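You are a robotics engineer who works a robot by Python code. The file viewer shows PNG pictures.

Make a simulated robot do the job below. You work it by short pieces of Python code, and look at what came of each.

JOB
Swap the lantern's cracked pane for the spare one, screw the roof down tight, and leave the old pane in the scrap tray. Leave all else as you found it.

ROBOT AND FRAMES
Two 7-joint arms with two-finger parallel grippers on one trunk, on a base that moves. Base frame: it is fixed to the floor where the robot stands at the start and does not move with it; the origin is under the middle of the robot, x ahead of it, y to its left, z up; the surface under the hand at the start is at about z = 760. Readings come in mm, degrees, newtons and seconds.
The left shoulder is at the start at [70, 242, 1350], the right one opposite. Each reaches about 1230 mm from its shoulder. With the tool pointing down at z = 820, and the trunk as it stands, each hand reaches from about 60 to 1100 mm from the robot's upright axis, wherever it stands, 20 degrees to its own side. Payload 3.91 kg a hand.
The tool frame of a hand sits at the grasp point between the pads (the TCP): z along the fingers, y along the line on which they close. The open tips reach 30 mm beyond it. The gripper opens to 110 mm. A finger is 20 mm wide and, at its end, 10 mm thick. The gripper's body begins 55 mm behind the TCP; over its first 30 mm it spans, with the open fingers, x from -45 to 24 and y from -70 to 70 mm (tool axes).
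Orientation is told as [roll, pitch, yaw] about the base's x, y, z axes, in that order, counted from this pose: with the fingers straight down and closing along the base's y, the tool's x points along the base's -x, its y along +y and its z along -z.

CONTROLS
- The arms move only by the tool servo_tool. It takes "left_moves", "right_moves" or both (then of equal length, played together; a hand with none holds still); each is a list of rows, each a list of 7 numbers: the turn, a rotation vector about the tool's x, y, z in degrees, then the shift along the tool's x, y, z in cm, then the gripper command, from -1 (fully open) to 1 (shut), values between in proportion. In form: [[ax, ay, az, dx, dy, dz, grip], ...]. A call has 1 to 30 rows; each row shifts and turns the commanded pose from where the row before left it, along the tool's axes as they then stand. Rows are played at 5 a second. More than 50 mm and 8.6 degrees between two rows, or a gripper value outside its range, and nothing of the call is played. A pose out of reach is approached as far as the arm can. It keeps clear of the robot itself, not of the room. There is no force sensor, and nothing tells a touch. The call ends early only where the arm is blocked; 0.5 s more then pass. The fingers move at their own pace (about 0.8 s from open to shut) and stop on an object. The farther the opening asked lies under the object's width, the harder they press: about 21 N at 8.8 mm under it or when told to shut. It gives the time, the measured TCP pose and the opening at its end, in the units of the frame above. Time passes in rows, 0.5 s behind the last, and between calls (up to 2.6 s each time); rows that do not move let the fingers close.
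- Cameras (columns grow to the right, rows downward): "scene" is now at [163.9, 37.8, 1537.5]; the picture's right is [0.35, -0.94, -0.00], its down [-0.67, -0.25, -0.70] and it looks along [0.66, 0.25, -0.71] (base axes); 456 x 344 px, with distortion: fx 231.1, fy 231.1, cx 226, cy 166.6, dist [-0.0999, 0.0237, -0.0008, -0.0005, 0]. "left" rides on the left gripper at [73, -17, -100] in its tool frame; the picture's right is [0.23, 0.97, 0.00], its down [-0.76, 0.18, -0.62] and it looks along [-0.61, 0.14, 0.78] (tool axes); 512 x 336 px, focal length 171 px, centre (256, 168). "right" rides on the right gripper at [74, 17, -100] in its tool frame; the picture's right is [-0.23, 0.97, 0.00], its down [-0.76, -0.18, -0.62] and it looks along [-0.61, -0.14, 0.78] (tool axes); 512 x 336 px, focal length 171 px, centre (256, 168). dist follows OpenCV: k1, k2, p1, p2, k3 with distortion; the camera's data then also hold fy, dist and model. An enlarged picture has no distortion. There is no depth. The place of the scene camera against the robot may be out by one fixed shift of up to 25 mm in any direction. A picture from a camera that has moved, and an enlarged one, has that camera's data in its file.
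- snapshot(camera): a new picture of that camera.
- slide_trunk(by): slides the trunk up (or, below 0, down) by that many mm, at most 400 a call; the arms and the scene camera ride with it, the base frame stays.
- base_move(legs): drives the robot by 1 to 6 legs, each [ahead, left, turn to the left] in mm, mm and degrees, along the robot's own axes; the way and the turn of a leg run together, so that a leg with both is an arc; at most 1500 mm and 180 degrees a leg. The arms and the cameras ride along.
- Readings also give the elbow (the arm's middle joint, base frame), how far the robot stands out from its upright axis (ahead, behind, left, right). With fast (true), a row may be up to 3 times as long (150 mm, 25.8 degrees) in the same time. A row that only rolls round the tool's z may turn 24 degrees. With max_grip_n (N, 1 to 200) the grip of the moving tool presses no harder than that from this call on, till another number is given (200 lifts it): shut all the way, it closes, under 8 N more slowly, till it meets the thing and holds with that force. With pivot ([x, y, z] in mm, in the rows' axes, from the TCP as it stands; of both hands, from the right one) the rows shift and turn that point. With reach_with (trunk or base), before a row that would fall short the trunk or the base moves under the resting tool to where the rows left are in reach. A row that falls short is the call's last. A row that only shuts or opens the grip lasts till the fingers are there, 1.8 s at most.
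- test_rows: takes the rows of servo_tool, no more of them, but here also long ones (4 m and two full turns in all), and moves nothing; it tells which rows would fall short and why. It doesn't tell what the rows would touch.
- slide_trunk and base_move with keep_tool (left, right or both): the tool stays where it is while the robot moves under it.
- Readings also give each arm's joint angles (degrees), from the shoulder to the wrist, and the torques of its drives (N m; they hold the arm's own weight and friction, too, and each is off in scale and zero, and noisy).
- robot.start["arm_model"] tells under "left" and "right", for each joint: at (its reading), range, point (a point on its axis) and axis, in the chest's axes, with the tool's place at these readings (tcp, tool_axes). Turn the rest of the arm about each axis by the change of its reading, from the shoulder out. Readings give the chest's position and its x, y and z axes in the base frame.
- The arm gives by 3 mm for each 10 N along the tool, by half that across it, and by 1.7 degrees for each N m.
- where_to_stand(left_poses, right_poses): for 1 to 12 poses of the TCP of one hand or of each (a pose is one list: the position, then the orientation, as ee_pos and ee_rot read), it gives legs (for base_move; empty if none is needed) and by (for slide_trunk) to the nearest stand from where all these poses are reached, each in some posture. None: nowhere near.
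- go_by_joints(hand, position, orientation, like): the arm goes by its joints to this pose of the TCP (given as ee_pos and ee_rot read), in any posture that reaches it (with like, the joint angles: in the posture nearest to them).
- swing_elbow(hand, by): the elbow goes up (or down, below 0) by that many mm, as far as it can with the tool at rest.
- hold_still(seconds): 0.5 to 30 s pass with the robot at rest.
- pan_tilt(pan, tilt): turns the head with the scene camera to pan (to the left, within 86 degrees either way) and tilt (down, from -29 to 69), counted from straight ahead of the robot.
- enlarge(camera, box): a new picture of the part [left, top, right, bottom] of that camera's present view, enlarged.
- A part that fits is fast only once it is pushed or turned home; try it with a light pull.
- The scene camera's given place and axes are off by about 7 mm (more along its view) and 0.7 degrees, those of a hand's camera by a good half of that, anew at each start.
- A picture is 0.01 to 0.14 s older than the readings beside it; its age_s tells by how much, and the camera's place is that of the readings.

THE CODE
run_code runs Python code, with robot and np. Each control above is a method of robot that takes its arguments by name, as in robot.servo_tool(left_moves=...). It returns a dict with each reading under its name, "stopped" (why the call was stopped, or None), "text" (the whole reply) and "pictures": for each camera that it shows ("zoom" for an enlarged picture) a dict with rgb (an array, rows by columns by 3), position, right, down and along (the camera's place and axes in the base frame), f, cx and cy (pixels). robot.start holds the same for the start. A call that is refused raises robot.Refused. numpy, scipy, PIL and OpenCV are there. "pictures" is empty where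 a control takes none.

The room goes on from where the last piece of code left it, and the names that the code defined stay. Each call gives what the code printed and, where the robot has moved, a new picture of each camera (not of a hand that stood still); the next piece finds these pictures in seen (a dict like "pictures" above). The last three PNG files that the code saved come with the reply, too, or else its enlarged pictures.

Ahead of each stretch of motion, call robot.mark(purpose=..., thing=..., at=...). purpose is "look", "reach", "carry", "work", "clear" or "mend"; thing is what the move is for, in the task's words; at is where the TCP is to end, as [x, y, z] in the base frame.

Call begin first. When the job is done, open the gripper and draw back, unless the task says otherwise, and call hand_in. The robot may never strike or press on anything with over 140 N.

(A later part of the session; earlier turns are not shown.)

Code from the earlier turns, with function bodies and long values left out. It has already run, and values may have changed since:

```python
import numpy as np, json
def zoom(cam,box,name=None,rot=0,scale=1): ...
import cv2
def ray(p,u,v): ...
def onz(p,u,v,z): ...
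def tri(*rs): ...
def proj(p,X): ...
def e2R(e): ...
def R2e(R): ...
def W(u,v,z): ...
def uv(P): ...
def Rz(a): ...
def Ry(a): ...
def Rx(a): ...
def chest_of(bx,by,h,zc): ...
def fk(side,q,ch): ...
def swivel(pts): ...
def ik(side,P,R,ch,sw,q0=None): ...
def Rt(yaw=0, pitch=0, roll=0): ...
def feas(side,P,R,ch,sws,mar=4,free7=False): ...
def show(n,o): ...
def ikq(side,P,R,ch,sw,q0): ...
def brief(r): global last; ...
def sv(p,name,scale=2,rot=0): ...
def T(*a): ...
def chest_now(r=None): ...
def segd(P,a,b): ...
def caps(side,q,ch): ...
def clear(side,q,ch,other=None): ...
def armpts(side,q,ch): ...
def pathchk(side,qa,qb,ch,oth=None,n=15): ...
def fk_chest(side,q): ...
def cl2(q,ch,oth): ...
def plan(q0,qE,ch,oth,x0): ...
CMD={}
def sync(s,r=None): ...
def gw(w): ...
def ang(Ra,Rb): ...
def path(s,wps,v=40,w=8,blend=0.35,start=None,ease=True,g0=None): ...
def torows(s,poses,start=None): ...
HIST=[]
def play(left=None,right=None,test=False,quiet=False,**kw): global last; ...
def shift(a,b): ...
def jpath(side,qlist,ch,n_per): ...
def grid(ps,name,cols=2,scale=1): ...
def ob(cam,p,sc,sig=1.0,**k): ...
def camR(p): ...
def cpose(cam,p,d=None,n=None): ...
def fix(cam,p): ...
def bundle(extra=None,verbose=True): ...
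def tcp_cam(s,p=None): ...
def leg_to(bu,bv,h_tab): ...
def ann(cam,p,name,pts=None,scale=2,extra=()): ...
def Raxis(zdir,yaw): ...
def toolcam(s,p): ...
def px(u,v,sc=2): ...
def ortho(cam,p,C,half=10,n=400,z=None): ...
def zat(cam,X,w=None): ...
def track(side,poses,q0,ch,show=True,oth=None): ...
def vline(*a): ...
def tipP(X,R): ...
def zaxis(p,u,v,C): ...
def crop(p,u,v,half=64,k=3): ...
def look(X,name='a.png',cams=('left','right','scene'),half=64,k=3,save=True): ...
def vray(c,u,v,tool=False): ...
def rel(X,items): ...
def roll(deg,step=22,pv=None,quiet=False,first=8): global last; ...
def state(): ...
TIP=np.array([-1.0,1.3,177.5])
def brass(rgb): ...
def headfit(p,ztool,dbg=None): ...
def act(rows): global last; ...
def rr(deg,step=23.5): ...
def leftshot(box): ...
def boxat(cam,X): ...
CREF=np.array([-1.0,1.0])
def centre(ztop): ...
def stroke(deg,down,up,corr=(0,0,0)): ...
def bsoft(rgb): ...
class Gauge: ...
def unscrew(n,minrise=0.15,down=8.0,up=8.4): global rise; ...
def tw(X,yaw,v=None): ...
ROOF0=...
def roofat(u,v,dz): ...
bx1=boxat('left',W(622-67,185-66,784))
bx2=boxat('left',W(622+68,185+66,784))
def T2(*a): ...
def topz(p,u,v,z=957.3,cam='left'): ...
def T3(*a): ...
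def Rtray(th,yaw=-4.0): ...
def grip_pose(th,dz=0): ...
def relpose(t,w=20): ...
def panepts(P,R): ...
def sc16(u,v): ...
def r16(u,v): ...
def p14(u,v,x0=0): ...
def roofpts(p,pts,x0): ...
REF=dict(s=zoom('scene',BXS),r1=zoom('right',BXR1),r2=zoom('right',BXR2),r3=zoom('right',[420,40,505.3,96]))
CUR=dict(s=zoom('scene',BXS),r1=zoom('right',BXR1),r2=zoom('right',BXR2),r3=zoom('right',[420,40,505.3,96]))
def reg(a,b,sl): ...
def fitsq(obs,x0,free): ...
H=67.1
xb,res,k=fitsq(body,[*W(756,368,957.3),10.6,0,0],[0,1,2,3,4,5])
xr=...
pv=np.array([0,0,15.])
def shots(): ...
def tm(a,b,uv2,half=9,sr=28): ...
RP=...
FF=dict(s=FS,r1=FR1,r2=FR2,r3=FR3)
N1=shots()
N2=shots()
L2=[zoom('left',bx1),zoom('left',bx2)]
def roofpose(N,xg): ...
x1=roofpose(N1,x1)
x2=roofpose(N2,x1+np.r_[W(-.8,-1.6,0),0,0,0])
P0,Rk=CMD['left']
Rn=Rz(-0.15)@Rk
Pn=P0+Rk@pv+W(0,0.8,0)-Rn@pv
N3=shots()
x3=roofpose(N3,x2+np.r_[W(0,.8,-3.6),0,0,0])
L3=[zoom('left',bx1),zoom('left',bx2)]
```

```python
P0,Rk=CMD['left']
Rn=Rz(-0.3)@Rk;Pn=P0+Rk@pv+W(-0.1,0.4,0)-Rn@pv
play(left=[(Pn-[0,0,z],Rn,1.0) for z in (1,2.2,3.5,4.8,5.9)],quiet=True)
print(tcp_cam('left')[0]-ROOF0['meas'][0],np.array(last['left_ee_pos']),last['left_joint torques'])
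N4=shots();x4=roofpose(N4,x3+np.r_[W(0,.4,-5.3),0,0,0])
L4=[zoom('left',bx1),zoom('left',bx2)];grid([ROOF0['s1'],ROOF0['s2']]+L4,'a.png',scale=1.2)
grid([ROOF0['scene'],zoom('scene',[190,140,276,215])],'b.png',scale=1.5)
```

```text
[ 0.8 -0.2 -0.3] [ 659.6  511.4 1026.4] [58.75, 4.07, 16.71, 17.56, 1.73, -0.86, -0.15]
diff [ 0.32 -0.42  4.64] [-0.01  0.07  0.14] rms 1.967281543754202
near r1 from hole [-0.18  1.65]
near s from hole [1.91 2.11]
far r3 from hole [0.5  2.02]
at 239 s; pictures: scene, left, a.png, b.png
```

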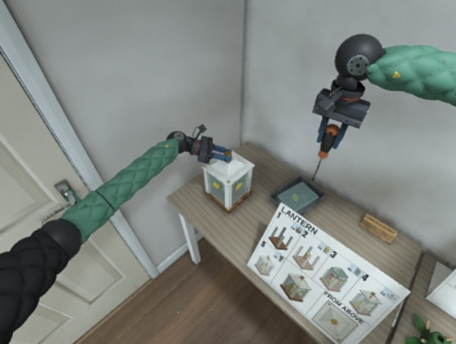

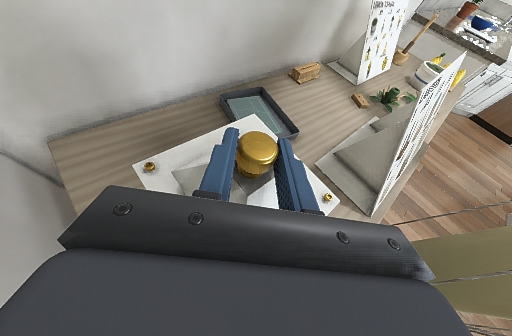

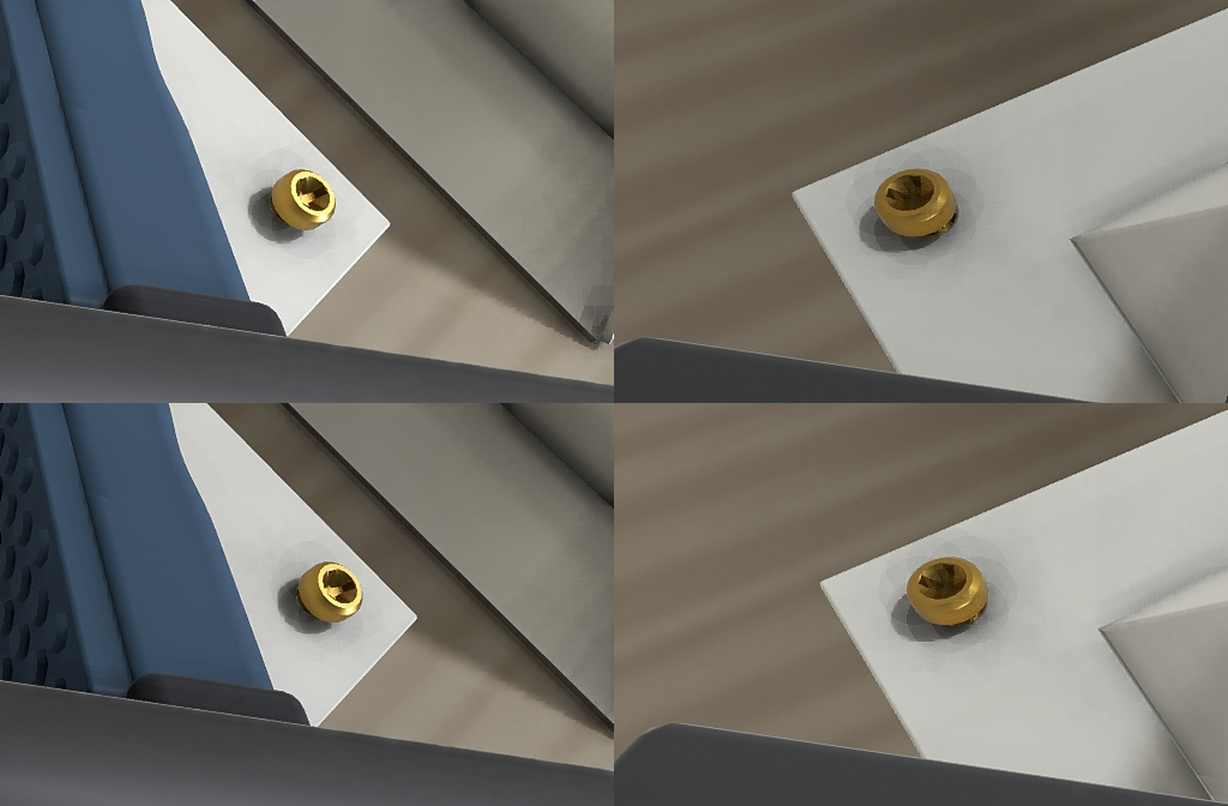

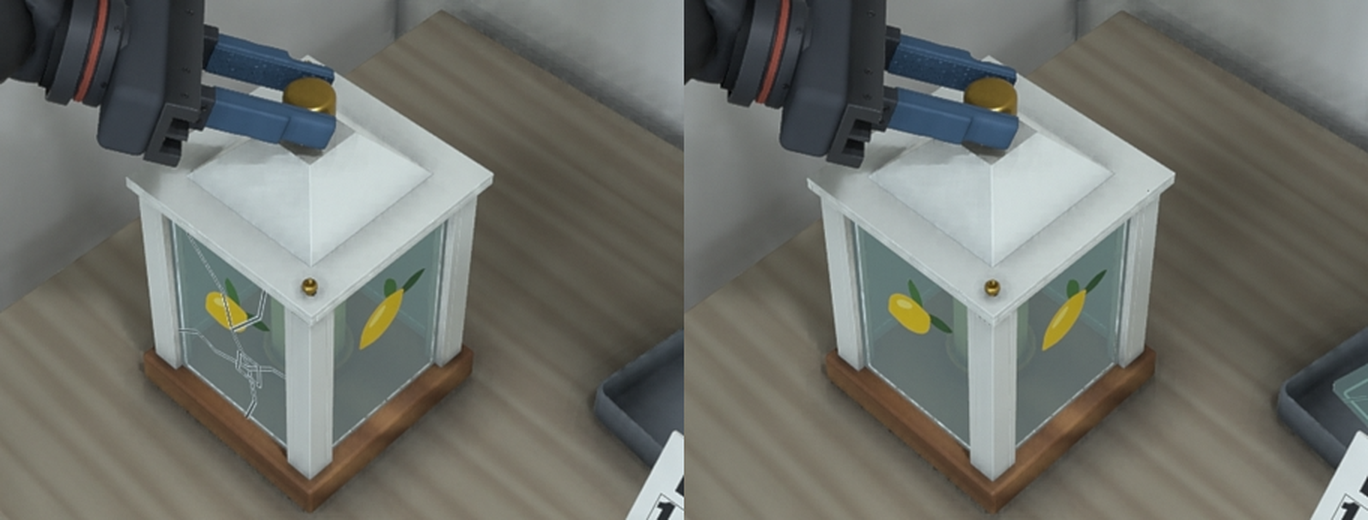

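```python
P0,Rk=CMD['left']
Pm,Rm=tcp_cam('right');P0r,Rr=CMD['right'];X0=P0r+Rr@TIP;print(Pm-P0r)
X1=W(688.6,301.0,970.5)
offR=np.array([-1.0,2.5,0.0])
wr=[tw(W(735,160,1085),40),tw(W(695,280,1020),68),tw(X1-offR+[0,0,22],78),tw(X1-offR+[0,0,9],80,12)]
pr=path('right',wr,v=35)
robot.mark(purpose="carry",thing="screwdriver to the near roof screw",at=list(map(float,pr[-1][0])))
play(right=pr,test=True)
play(right=pr,left=[(P0-[0,0,1.0],Rk,1.0)])
look(X1,k=4);state()
```

```text
[-1.1  2.   0.8]
TEST 13 every row is in reach
t 242.6 stopped None
left [658.8, 512.7, 1026.1] [0.2, 70.5, 146.2] w 30.9 uv [ 744.5  377.6 1026.1] q [45.1, 20.5, -54.1, 71.4, -66.9, 58.3, -78.5] elbow uv [ 124.  371. 1132.]
right [618.1, 426.9, 1157.7] [-0.1, 0.2, 80.0] w 31.6 uv [ 688.2  301.1 1157.7] q [82.3, 33.7, -93.2, 101.3, -98.3, 83.9, -132.0] elbow uv [ 868. -164. 1416.]
base [175.6, -203.8, 59.9] chest [183.1, -191.1, 1478.8] [938.0, 270.0, 504.0, 592.0]
left meas-cmd [-3.8  0.7  0.6] [-0.3 -0.4  0.1]
right meas-cmd [-2.5  3.7  0.7] [-0.2 -0.1  0. ]
tcp [ 618.7  427.7 1158.2] tip [618.  428.6 980.7] cam-cmd [-1.9  4.6  1.2] yaw [-0.1  0.1 79.9]
at 243 s; pictures: scene, right, a.png
```

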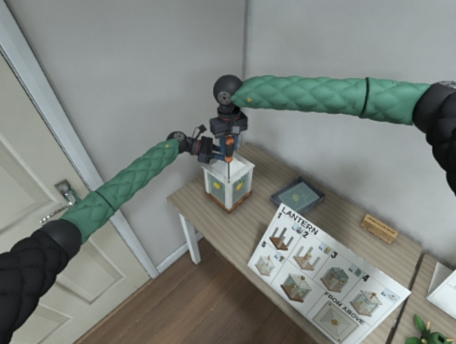

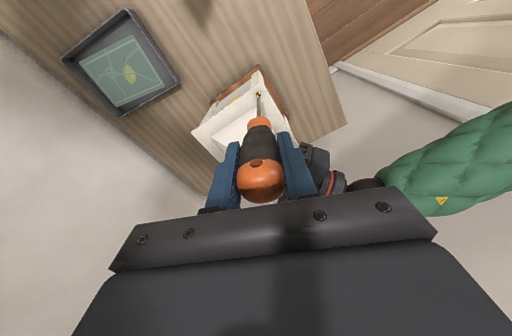

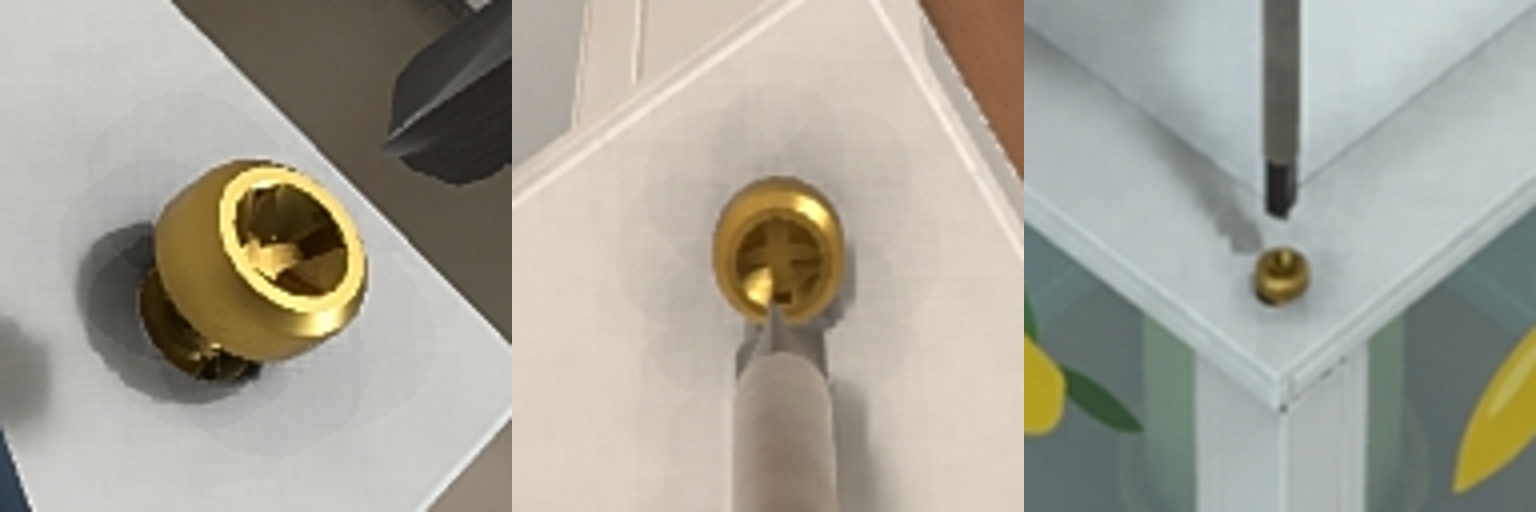

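```python
with np.printoptions(precision=2):
    d,res=rel(X1,[('left',(0,0),(148,-122),(1,1)),('right',(0,0),(-1,68),(1,1)),('scene',(0,0),(-3,0),(0.5,0))]);print(d,res)
    print(centre(970.5))
X1,e=tri(vray('left',292,238),vray('right',779,262));print(X1,e)
G=Gauge(X1)
robot.mark(purpose="work",thing="near roof screw: seat the bit and screw it tight",at=list(map(float,tcp_cam('right')[0]-d)))
c=-d*[1,1,0]
if np.linalg.norm(c)<3.5 and 9<d[2]<17:
    act([('move',c+[0,0,-(d[2]-6)*0.6]),('move',[0,0,-(d[2]-6)*0.4]),('move',[0,0,0])])
    print(centre(970.5))
    look(X1,k=4);state()
```

```text
[ 0.72  0.55 13.58] [ 1.34  2.76 -3.96  1.56  2.25]
(array([-0.34, -1.51,  0.  ]), np.float64(0.01923009656817913), array([ 618.72,  427.7 , 1158.24]))
[618.1 426.7 972.9] [0.2 0.2]
(array([-1.2,  0.5, -0. ]), np.float64(0.031837613955828646), array([ 620.2,  425.3, 1150.1]))
tcp [ 620.2  425.3 1150.1] tip [619.  425.8 972.6] cam-cmd [0.3 2.7 0.7] yaw [-0.   0.2 79.9]
at 243 s; pictures: scene, right, a.png
```

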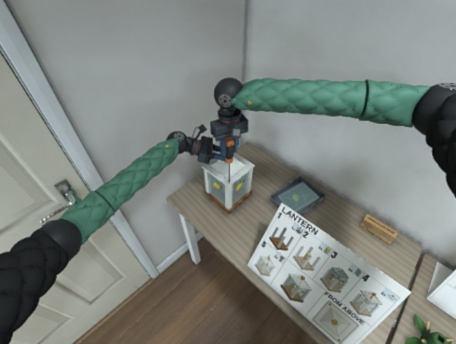

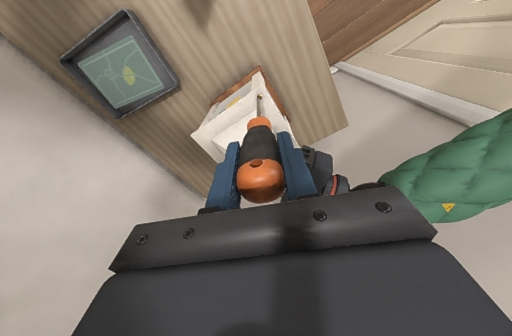

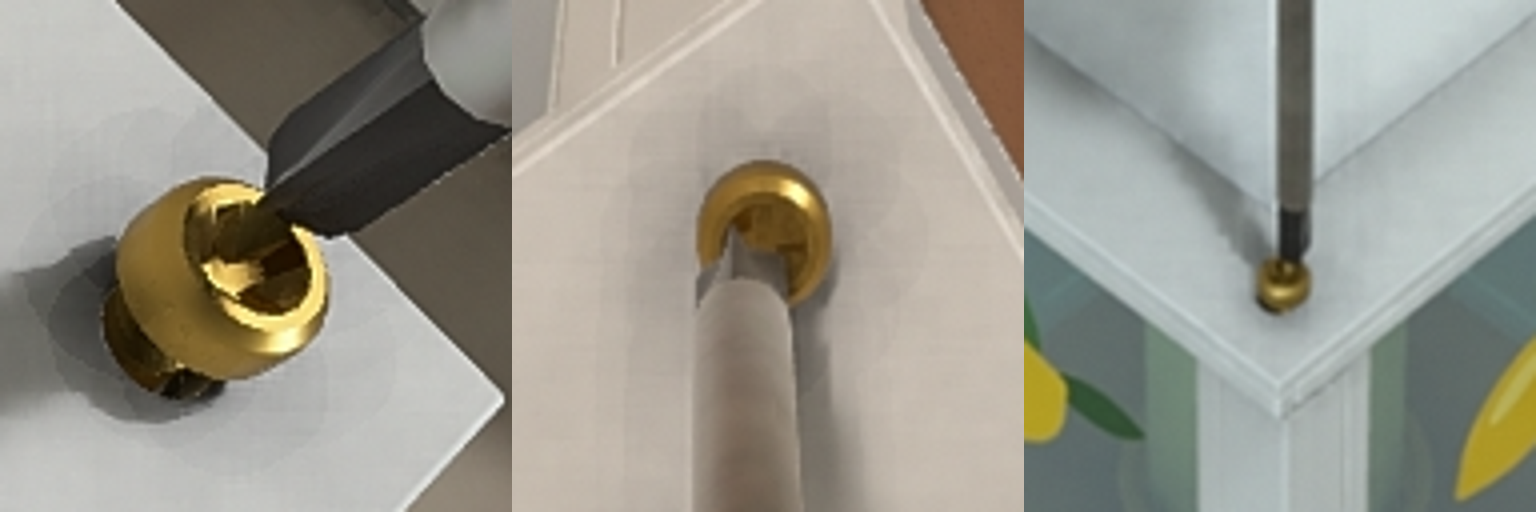

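```python
with np.printoptions(precision=2):
    d,res=rel(X1,[('left',(0,0),(61,-85),(1,1)),('right',(0,0),(-27,13),(1,1)),('scene',(0,0),(10,0),(0.5,0))]);print(d,res)
c=-d*[1,1,0]*0.85
act([('move',c+[0,0,-1.0]),('move',[0,0,0])])
print(centre(971.5))
look(X1,k=4);state()
```

```text
[ 1.59 -1.31  5.14] [ 0.65  1.33 -1.84  0.75  1.25]
(array([ 0.1, -1.1,  0. ]), np.float64(0.02873055756235221), array([ 618.9,  426.4, 1150.4]))
tcp [ 618.9  426.4 1150.4] tip [617.8 427.2 972.9] cam-cmd [0.3 2.7 1.9] yaw [-0.   0.1 80. ]
at 244 s; pictures: scene, a.png
```

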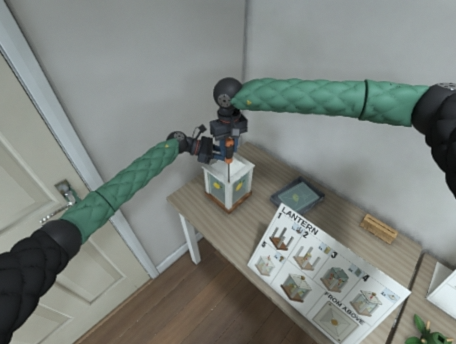

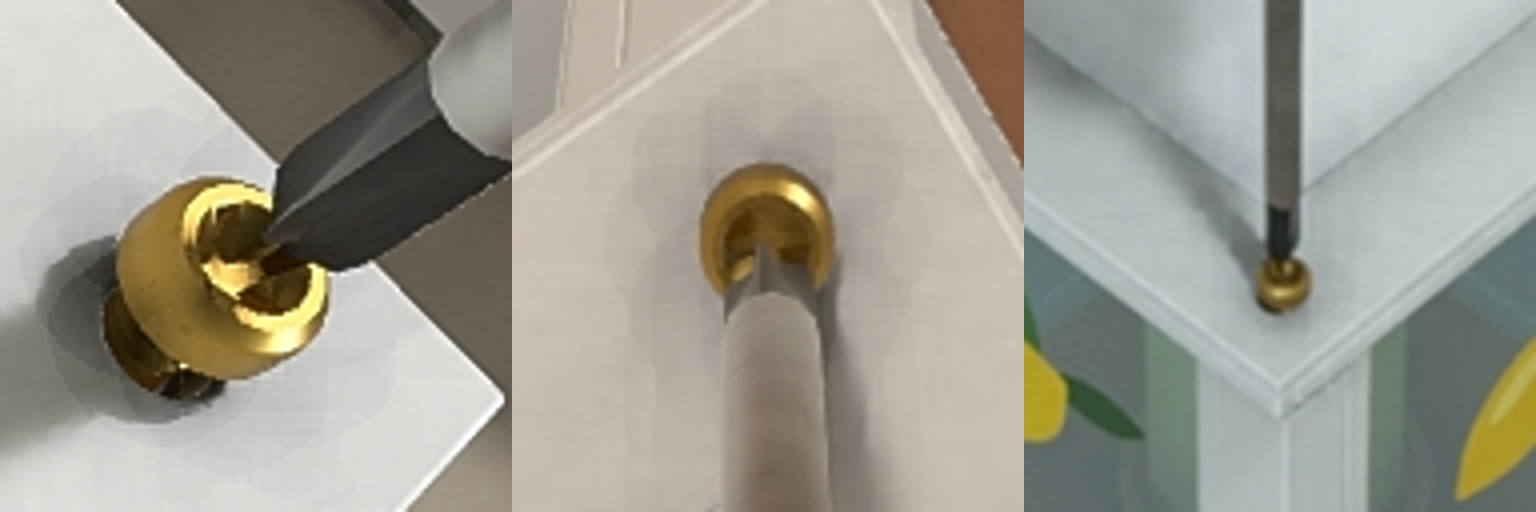

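```python
pics=[];h0=G.read();print(h0);pics.append(G.pic())
h=stroke(-268,8.4,8.0)
pics.append(G.pic());grid(pics,'a.png',cols=3);print(last['right_joint angles'])
```

```text
(np.float64(0.029999999999999694), np.float64(-0.25), np.float64(4.493430473606143))
 end: tip [618.8 426.5 966.1] rot [  0.9   0.3 171.8] q7 132.8 tq1,7 37.36 0.24 w 31.6 head -0.59 -1.0 11
 lifted head -0.65 -0.2 14
[68.2, 32.3, -76.0, 100.7, -108.3, 95.0, 133.1]
at 248 s; pictures: scene, right, a.png
```

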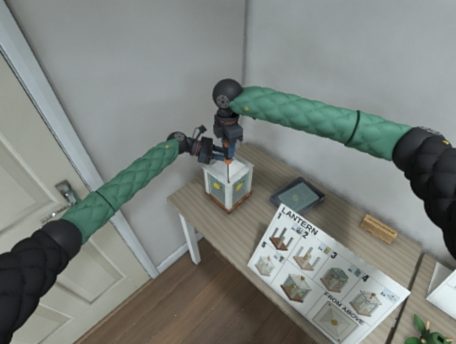

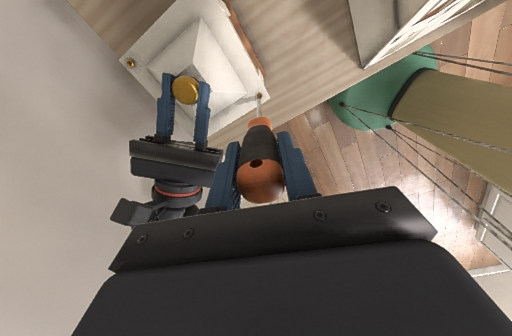

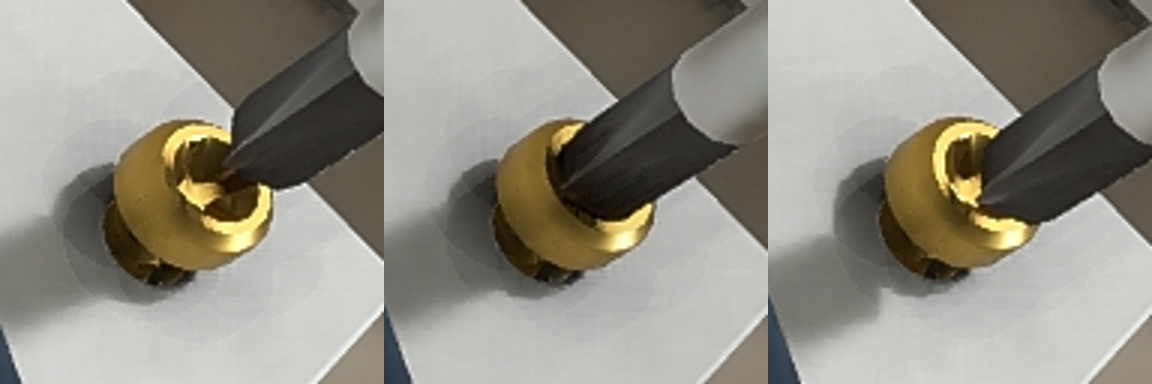

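```python
import inspect
print(state())
look(np.array([X1[0],X1[1],968.]))
```

```text
tcp [ 618.9  426.4 1150.4] tip [617.8 427.2 972.9] cam-cmd [0.2 0.3 2.3] yaw [-0.   0.1 80. ]
None
at 248 s; pictures: a.png
```

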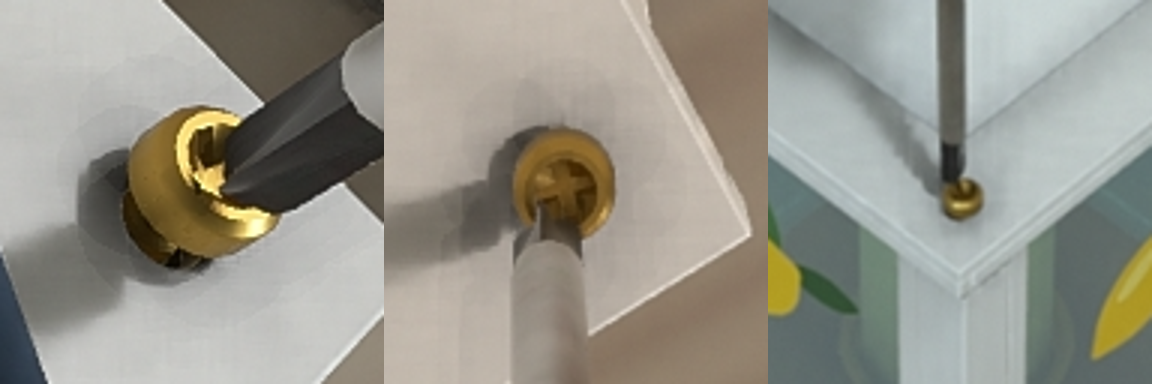

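```python
state()
print(CMD['right'][0],R2e(CMD['right'][1]),CMD['right'][0]+CMD['right'][1]@TIP)
print(last['right_joint angles'],last['right_ee_pos'],last['right_ee_rot'])
print(centre(969.0))
print(G.read())
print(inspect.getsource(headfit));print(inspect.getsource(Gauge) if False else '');print(CREF)
```

```text
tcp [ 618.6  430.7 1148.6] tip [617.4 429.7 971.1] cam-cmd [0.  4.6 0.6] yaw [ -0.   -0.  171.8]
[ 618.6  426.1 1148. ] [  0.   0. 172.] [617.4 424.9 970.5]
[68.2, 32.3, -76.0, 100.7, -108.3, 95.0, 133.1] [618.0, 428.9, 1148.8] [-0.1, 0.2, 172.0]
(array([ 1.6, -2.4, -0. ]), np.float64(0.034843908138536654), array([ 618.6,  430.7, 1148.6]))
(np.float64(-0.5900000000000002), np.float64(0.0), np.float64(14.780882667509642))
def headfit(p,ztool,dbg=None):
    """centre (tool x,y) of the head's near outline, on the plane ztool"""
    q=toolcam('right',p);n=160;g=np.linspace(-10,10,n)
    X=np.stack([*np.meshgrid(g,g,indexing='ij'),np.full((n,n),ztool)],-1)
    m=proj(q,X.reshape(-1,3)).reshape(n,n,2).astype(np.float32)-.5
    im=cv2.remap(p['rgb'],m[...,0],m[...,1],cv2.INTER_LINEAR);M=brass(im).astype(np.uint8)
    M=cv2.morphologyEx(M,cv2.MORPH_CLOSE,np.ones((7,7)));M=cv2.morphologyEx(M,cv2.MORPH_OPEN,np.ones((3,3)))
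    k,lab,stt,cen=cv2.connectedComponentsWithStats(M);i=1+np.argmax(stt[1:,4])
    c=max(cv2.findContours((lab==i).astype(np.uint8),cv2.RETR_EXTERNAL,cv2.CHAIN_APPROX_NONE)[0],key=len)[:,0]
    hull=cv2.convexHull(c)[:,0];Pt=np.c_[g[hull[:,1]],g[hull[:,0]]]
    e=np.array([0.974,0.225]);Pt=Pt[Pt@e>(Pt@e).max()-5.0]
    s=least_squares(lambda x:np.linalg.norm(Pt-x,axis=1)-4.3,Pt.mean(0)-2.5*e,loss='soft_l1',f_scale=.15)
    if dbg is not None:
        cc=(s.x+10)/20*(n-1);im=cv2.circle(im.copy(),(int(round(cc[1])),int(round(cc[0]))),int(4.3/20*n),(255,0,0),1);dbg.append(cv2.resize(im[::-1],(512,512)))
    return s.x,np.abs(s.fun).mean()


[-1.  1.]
at 248 s; pictures: 574_zoom.png, 575_zoom.png
```

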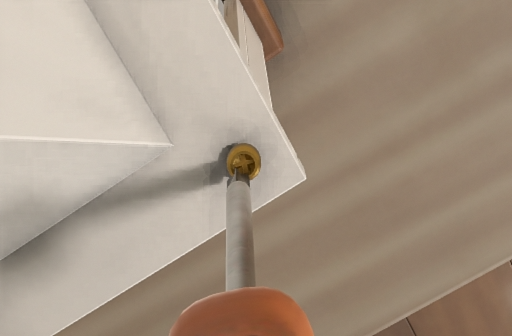

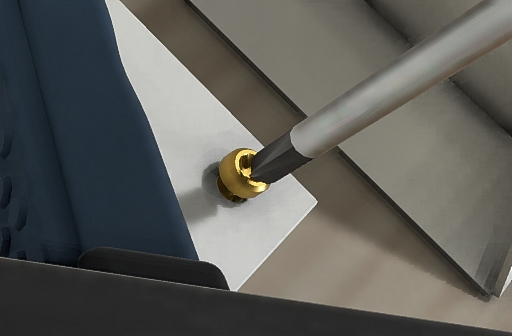

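```python
robot.mark(purpose='work',thing='near roof screw',at=[618.6,426.4,1141])
act([('move',[0,0,2])]+rr(270))
print(last['right_joint angles'],last['right_ee_pos'],last['right_ee_rot'])
c,e,Pm=centre(969.0);print(c,e,Pm,G.read())
look(np.array([X1[0],X1[1],968.]));state()
```

```text
[81.4, 33.5, -93.2, 101.1, -99.4, 83.6, -133.7] [617.0, 426.2, 1149.9] [-0.2, -0.1, 82.0]
[ 0.4 -2.   0. ] 0.02347812628212323 [ 617.4  426.7 1149. ] (np.float64(-0.4700000000000003), np.float64(0.0), np.float64(5.215923049406334))
tcp [ 617.4  426.7 1149. ] tip [616.8 427.7 971.5] cam-cmd [-1.2  3.  -1. ] yaw [-0.2  0.  81.7]
at 252 s; pictures: scene, right, a.png
```

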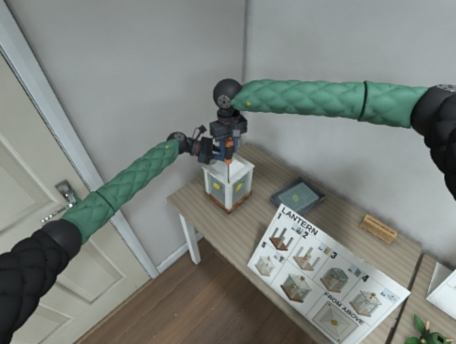

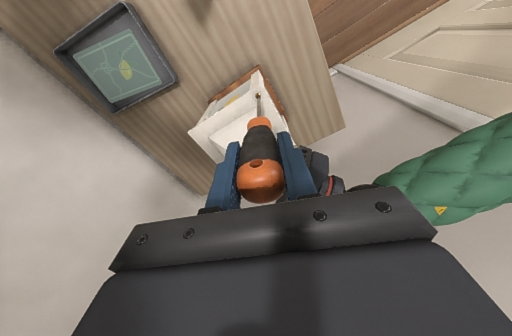

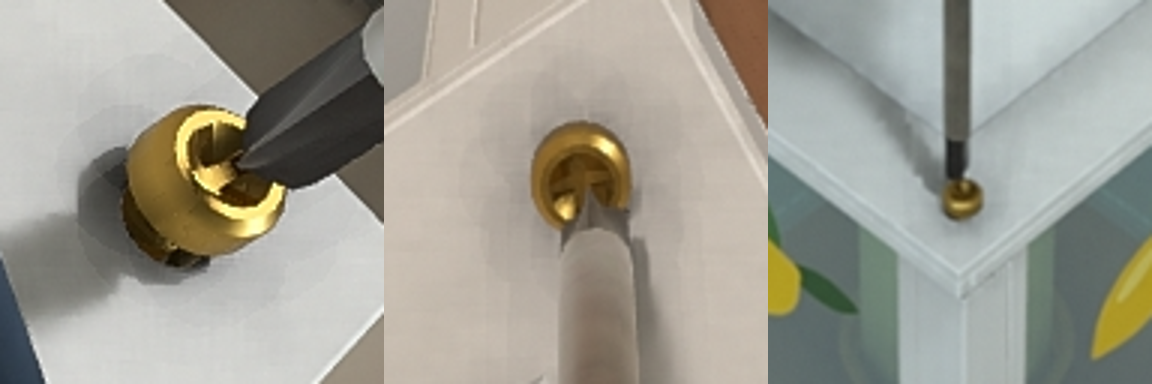

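```python
act([('move',[c[0],c[1],-2.0]),('move',[0,0,-1.5])])
c2,e,Pm=centre(969.0);print(c2,e,Pm,G.read())
look(np.array([X1[0],X1[1],968.]));state()
```

```text
[0.2 1.2 0. ] 0.023552915505516747 [ 618.4  424.4 1147.7] (np.float64(-0.41000000000000036), np.float64(-0.5), np.float64(6.396822884025405))
tcp [ 618.4  424.4 1147.7] tip [618.1 425.9 970.2] cam-cmd [-0.6  2.7  1.2] yaw [-0.2 -0.1 81.8]
at 253 s; pictures: scene, a.png
```

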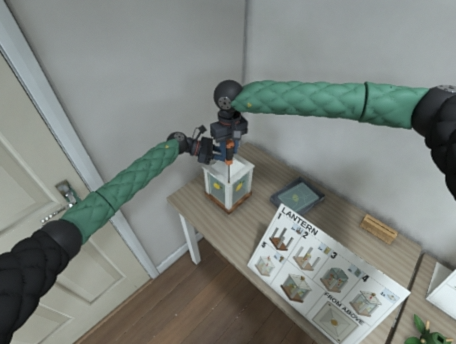

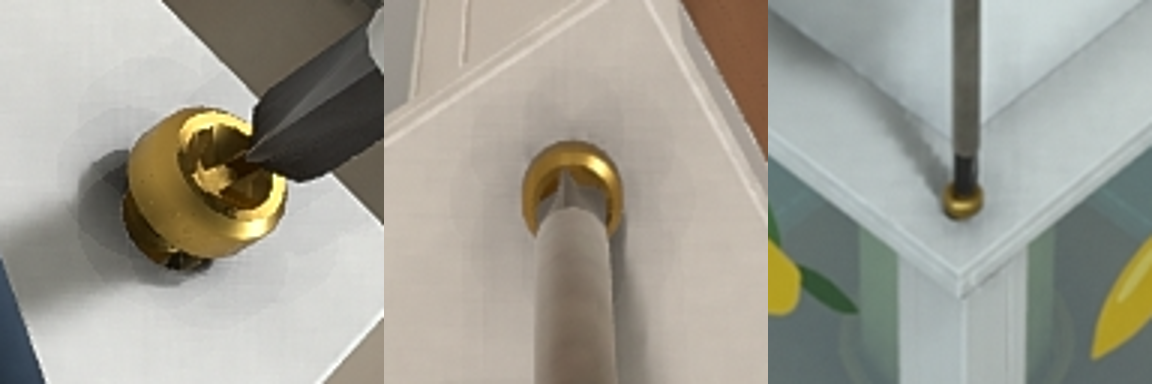

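```python
pics=[]
h=stroke(-270,6.9,9.5,corr=(0.1,0.7,0))
print(CMD['right'][0]+CMD['right'][1]@TIP)
ims=look(np.array([X1[0],X1[1],968.]),save=False);state()
grid([cv2.resize(pics[-1],(384,384))]+ims,'a.png',cols=4)
```

```text
end: tip [619.2 425.9 965.7] rot [  0.4   0.2 172.2] q7 132.3 tq1,7 38.26 -0.06 w 31.6 head -1.09 -0.8 10
 lifted head -0.97 -0.8 11
[617.9 423.6 971.6]
tcp [ 619.3  428.2 1149.9] tip [617.9 425.9 972.4] cam-cmd [0.2 3.5 0.8] yaw [  0.4  -0.  172.1]
at 257 s; pictures: scene, right, a.png
```

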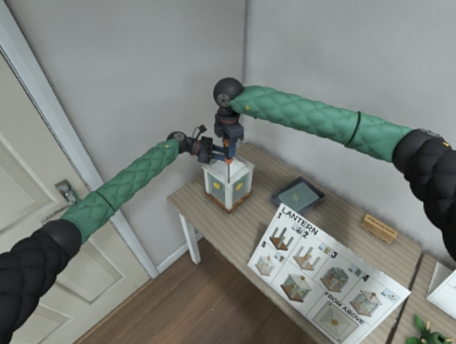

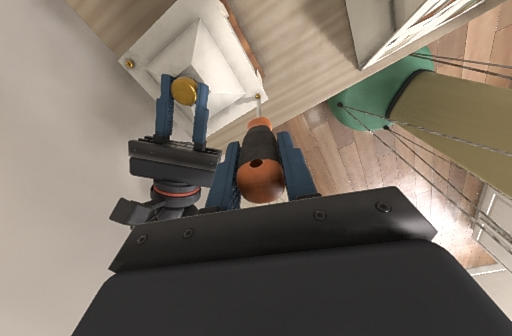

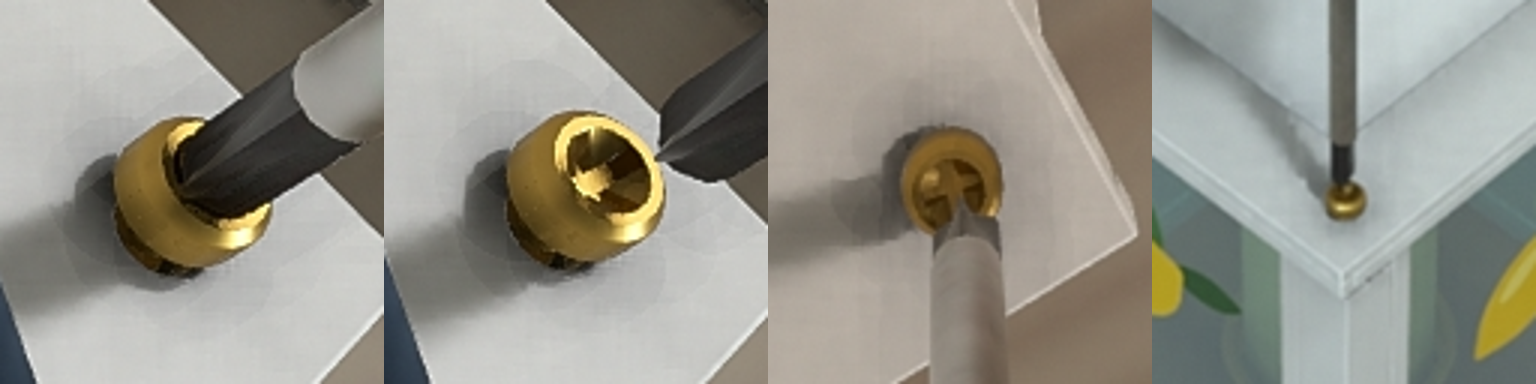

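```python
def cyc(ztop,down,up,deg=-270,back=270,lim=2.3,k=0.8):
    act(rr(back))
    c,e,Pm=centre(ztop);print('corr',c,e,'tcp',Pm,'head',G.read())
    if np.linalg.norm(c[:2])>lim or e>0.15: print('check');return None
    h=stroke(deg,down,up,corr=c*k)
    print(CMD['right'][0]+CMD['right'][1]@TIP);return h
h=cyc(968.6,10.0,9.3)
ims=look(np.array([X1[0],X1[1],968.]),save=False);state()
grid([cv2.resize(pics[-1],(384,384))]+ims,'a.png',cols=4)
```

```text
corr [-0.   0.7  0. ] 0.020815067484277246 tcp [ 618.5  424.4 1149.4] head (np.float64(-0.9100000000000004), np.float64(-0.5), np.float64(7.9703188852405376))
 end: tip [618.5 425.5 964.6] rot [  0.7   0.5 171.8] q7 132.5 tq1,7 39.76 0.17 w 31.6 head -1.41 -0.8 11
 lifted head -1.34 -0.2 9
[617.9 424.2 970.9]
tcp [ 618.   427.3 1149.2] tip [617.3 426.1 971.7] cam-cmd [-1.1  2.   0.8] yaw [ -0.    0.2 171.8]
at 265 s; pictures: scene, a.png
```

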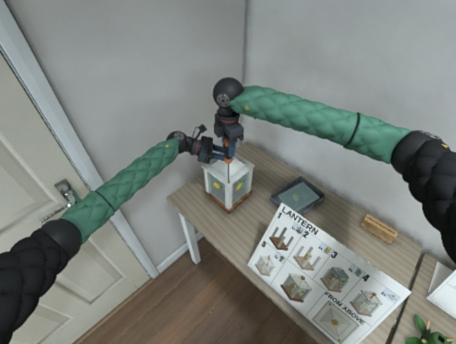

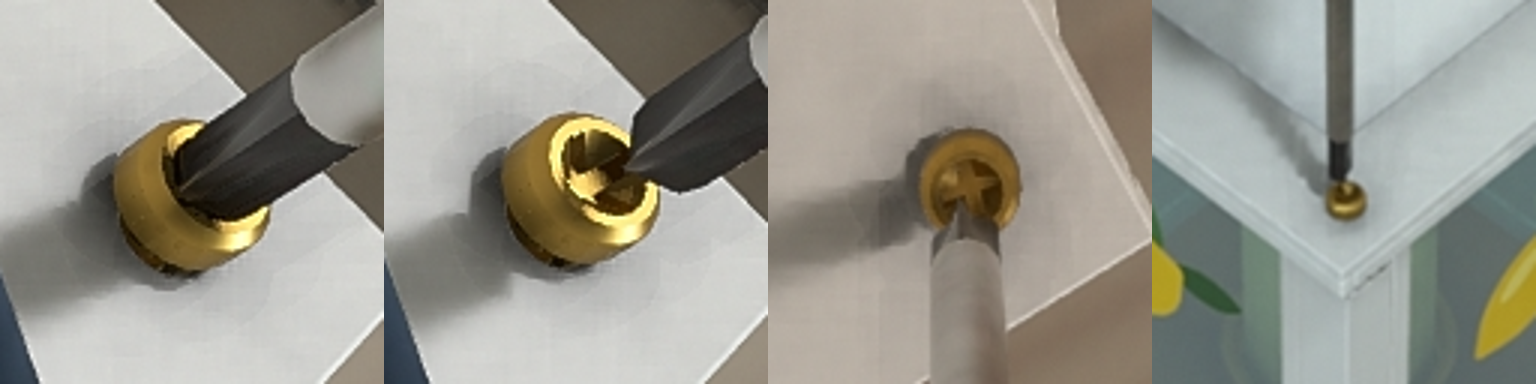

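```python
h=cyc(968.1,9.8,9.3)
ims=look(np.array([X1[0],X1[1],968.]),save=False);state()
grid([cv2.resize(pics[-1],(384,384))]+ims,'a.png',cols=4)
```

```text
corr [-0.8 -0.6 -0. ] 0.024810612650014857 tcp [ 619.5  425.8 1149.9] head (np.float64(-1.37), np.float64(-0.25), np.float64(9.806717723215916))
 end: tip [618.7 426.9 964.4] rot [ -0.1   0.2 172.1] q7 132.3 tq1,7 37.43 0.17 w 31.6 head -1.91 -1.2 12
 lifted head -1.81 -0.2 11
[617.2 423.7 970.4]
tcp [ 617.5  426.7 1149.5] tip [616.4 425.8 972. ] cam-cmd [-0.9  1.9  1.6] yaw [ -0.1   0.  172. ]
at 272 s; pictures: scene, a.png
```

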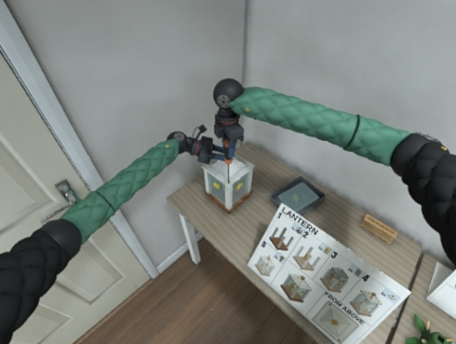

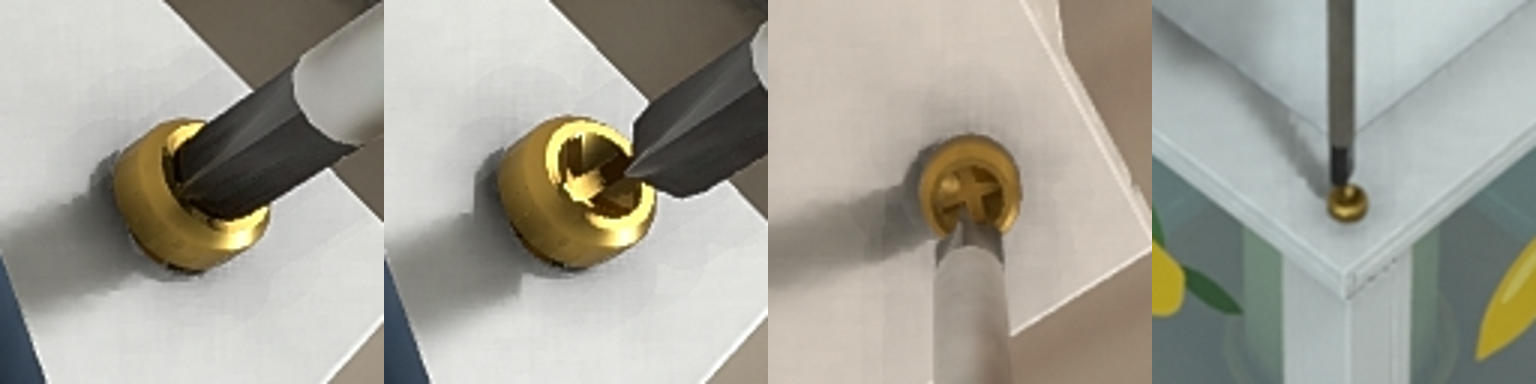

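```python
def turn(deg,dz=0):
    rows=rr(deg) if abs(deg)>23 else [('roll',deg)]
    if dz: rows=[('move',[0,0,dz])]+rows
    act(rows)
    tq=last['right_joint torques'];Pm,Rm=tcp_cam('right');h=G.read();pics.append(G.pic())
    print(' turn %d: tip'%deg,Pm+Rm@TIP,'rot',R2e(Rm),'cmd yaw %.1f'%R2e(CMD['right'][1])[2],'q7',last['right_joint angles'][6],'tq',tq,'w',last['right_width'],'head %.2f %.1f %.0f'%h)
    return tq[6]
h=cyc(967.7,9.9,0,deg=-180)
ims=look(np.array([X1[0],X1[1],968.]),save=False);state()
grid([cv2.resize(pics[-1],(384,384))]+ims,'a.png',cols=4)
```

```text
corr [ 1.6 -0.1  0. ] 0.020970523345859738 tcp [ 616.5  425.3 1148.1] head (np.float64(-1.7200000000000002), np.float64(0.0), np.float64(11.006865485033819))
 end: tip [620.5 425.9 964.3] rot [  0.3  -0.3 -98.2] q7 44.2 tq1,7 38.21 0.02 w 31.6 head -2.06 -0.5 18
 lifted head -2.06 -0.5 16
[618.5 423.7 960.5]
tcp [ 618.7  428.2 1141.7] tip [620.5 425.9 964.3] cam-cmd [1.3 3.3 3.7] yaw [  0.3  -0.3 -98.2]
at 278 s; pictures: scene, right, a.png
```

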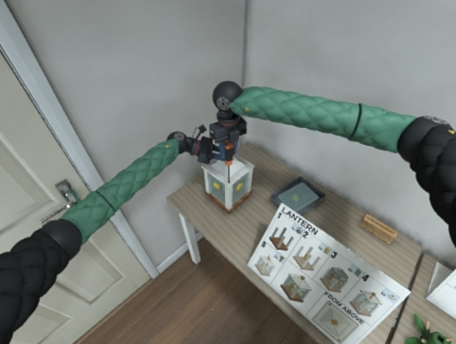

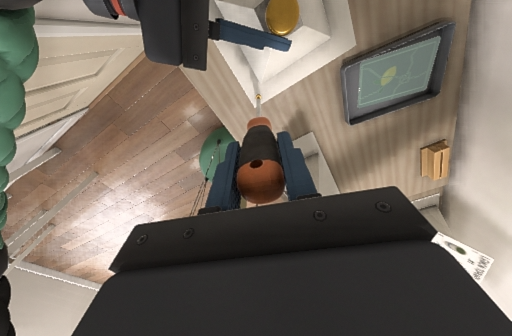

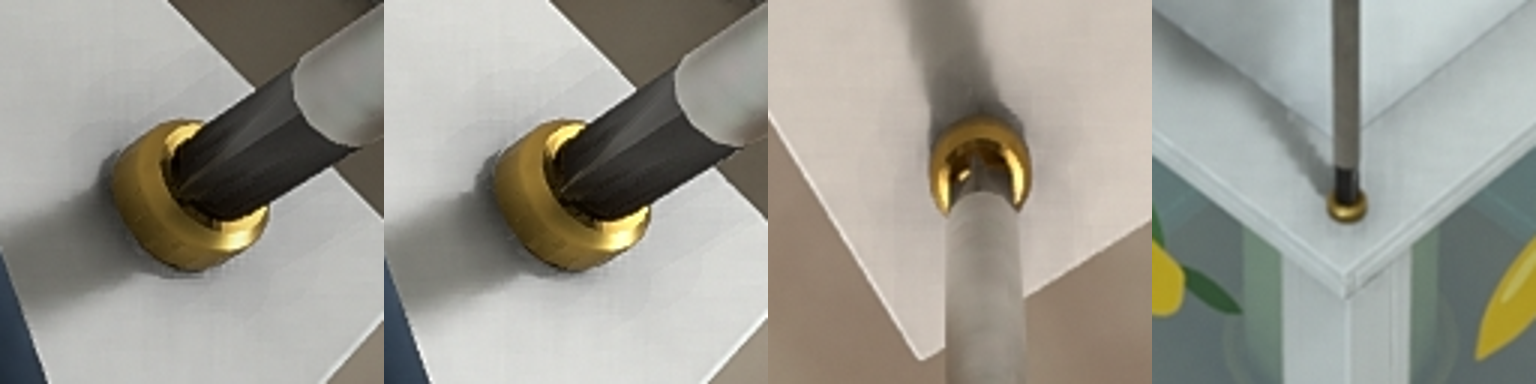

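```python
turn(-90)
ims=look(np.array([X1[0],X1[1],968.]),save=False);state()
grid([cv2.resize(pics[-1],(384,384))]+ims,'a.png',cols=4)
```

```text
turn -90: tip [618.3 425.4 964.9] rot [  0.2   0.3 171.9] cmd yaw 172.0 q7 132.1 tq [37.68, 5.88, 14.9, 3.51, -0.47, -0.62, 0.13] w 31.6 head -2.34 -1.5 15
tcp [ 618.7  427.4 1142.4] tip [618.3 425.4 964.9] cam-cmd [-0.9  2.6  4.4] yaw [  0.2   0.3 171.9]
at 280 s; pictures: scene, right, a.png
```

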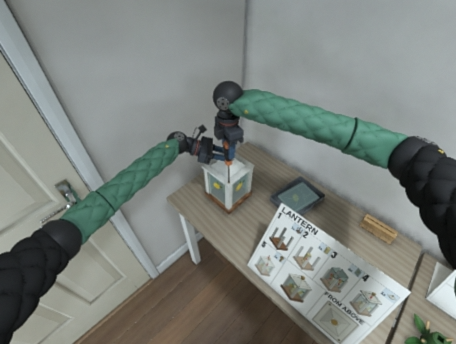

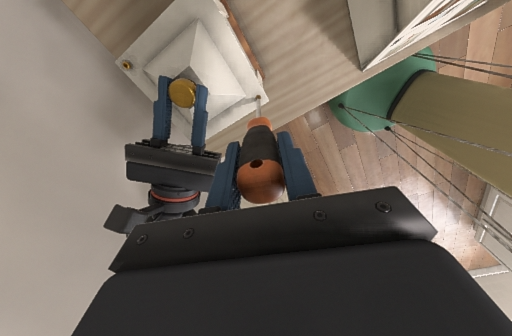

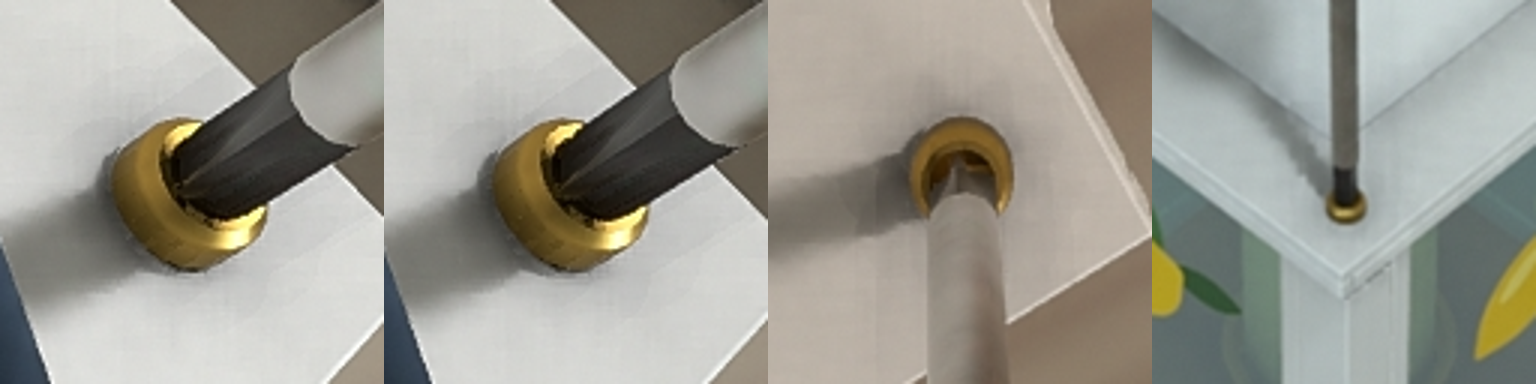

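```python
def handle():
    p=zoom('right',[226,140,296,186],'h.png') 
    return p
```

```text
at 280 s; pictures: none, as the robot has not moved
```

```python
def handle():
    p=zoom('right',[214,135,304,194]);a=p['rgb'].astype(float);H,Wd=a.shape[:2]
    return cv2.resize(p['rgb'][:,Wd//2-H//2:Wd//2+H//2],(384,384))
h0=handle()
act([('move',[0,0,4.6]),('move',[0,0,4.6])])
print('lifted',G.read())
h=cyc(967.2,9.9,0,deg=-90)
print(last['right_joint torques'])
ims=look(np.array([X1[0],X1[1],967.]),save=False);state()
grid([h0,handle()]+ims[:2],'a.png',cols=4)
```

```text
lifted (np.float64(-2.1900000000000004), np.float64(-0.5), np.float64(16.23131666022895))
corr [-0.1  0.2 -0. ] 0.021311894217068857 tcp [ 618.5  427.1 1149.7] head (np.float64(-2.22), np.float64(-0.25), np.float64(15.956224797016386))
 end: tip [619.1 427.7 963. ] rot [ 0.1 -0.4 -8.1] q7 -44.7 tq1,7 36.39 0.44 w 31.6 head -2.41 -1.2 18
 lifted head -2.50 -1.2 15
[618.4 423.8 959.8]
[36.39, 1.9, 13.55, 0.92, -0.58, -0.78, 0.44]
tcp [ 616.5  426.4 1140.4] tip [619.1 427.7 963. ] cam-cmd [-0.7  3.7  3.1] yaw [ 0.1 -0.4 -8.1]
at 286 s; pictures: scene, right, a.png
```

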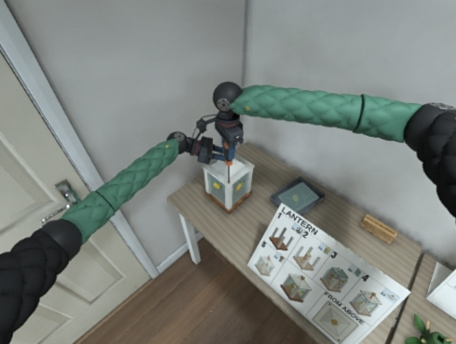

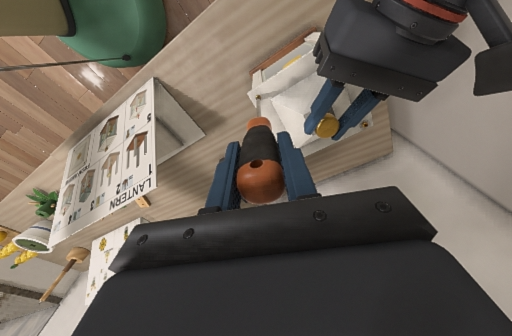

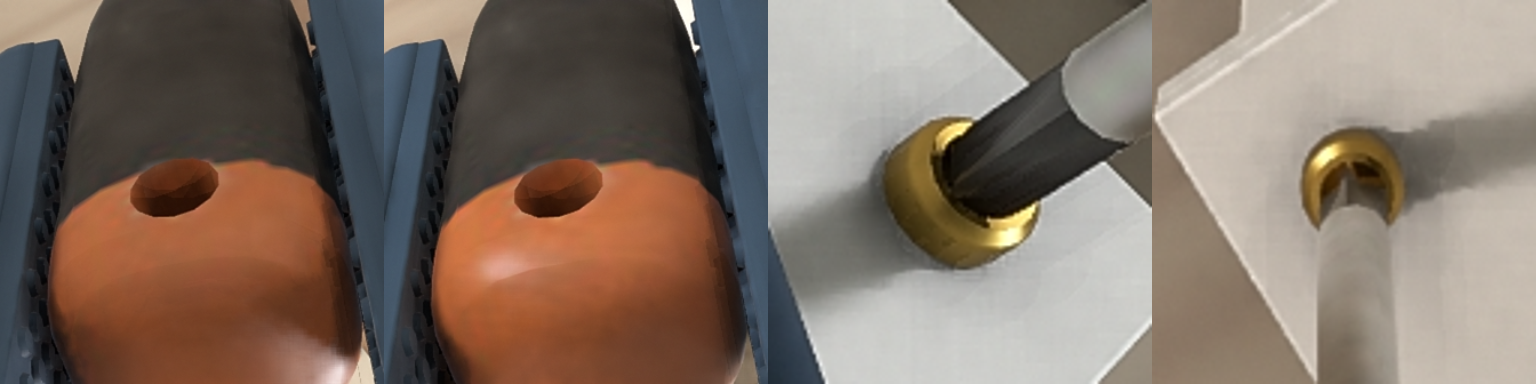

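```python
r=robot.snapshot(camera='right');print([k for k in r.keys()])
T=[]
for i in range(12):
    r=robot.snapshot(camera='right')
    if 'right_joint torques' in r: T.append(r['right_joint torques'])
print(np.array(T))
print([ (round(h[1]['time'],0) if 'time' in h[1] else None, h[1]['right_joint torques'][6], h[1]['right_joint angles'][6]) for h in HIST[-22:]])
```

```text
['stopped', 'text', 'taken', 'pictures']
[]
[(239.0, 0.14, -78.9), (243.0, 0.15, -132.0), (243.0, 0.18, -132.0), (244.0, 0.3, -132.0), (247.0, 0.24, 132.8), (248.0, 0.16, 133.1), (252.0, 0.09, -133.7), (253.0, 0.15, -133.6), (256.0, -0.06, 132.3), (257.0, 0.28, 132.6), (260.0, 0.19, -133.8), (264.0, 0.17, 132.5), (265.0, 0.23, 132.8), (268.0, 0.21, -134.0), (272.0, 0.17, 132.3), (272.0, 0.22, 132.6), (275.0, 0.23, -133.7), (278.0, 0.02, 44.2), (280.0, 0.13, 132.1), (281.0, 0.22, 132.4), (284.0, 0.1, -133.8), (286.0, 0.44, -44.7)]
at 286 s; pictures: none, as the robot has not moved
```

```python
turn(-23)
ims=look(np.array([X1[0],X1[1],967.]),save=False);state()
grid([h0,handle()]+ims[:2],'a.png',cols=4)
```

```text
turn -23: tip [619.  426.5 962.8] rot [  0.4  -0.4 -30.9] cmd yaw -31.0 q7 -22.1 tq [37.53, 1.23, 13.63, 0.88, -0.32, -0.77, 0.18] w 31.6 head -2.50 -1.2 16
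tcp [ 615.8  425.4 1140.3] tip [619.  426.5 962.8] cam-cmd [-1.   2.2  3. ] yaw [  0.4  -0.4 -30.9]
at 287 s; pictures: scene, right, a.png
```

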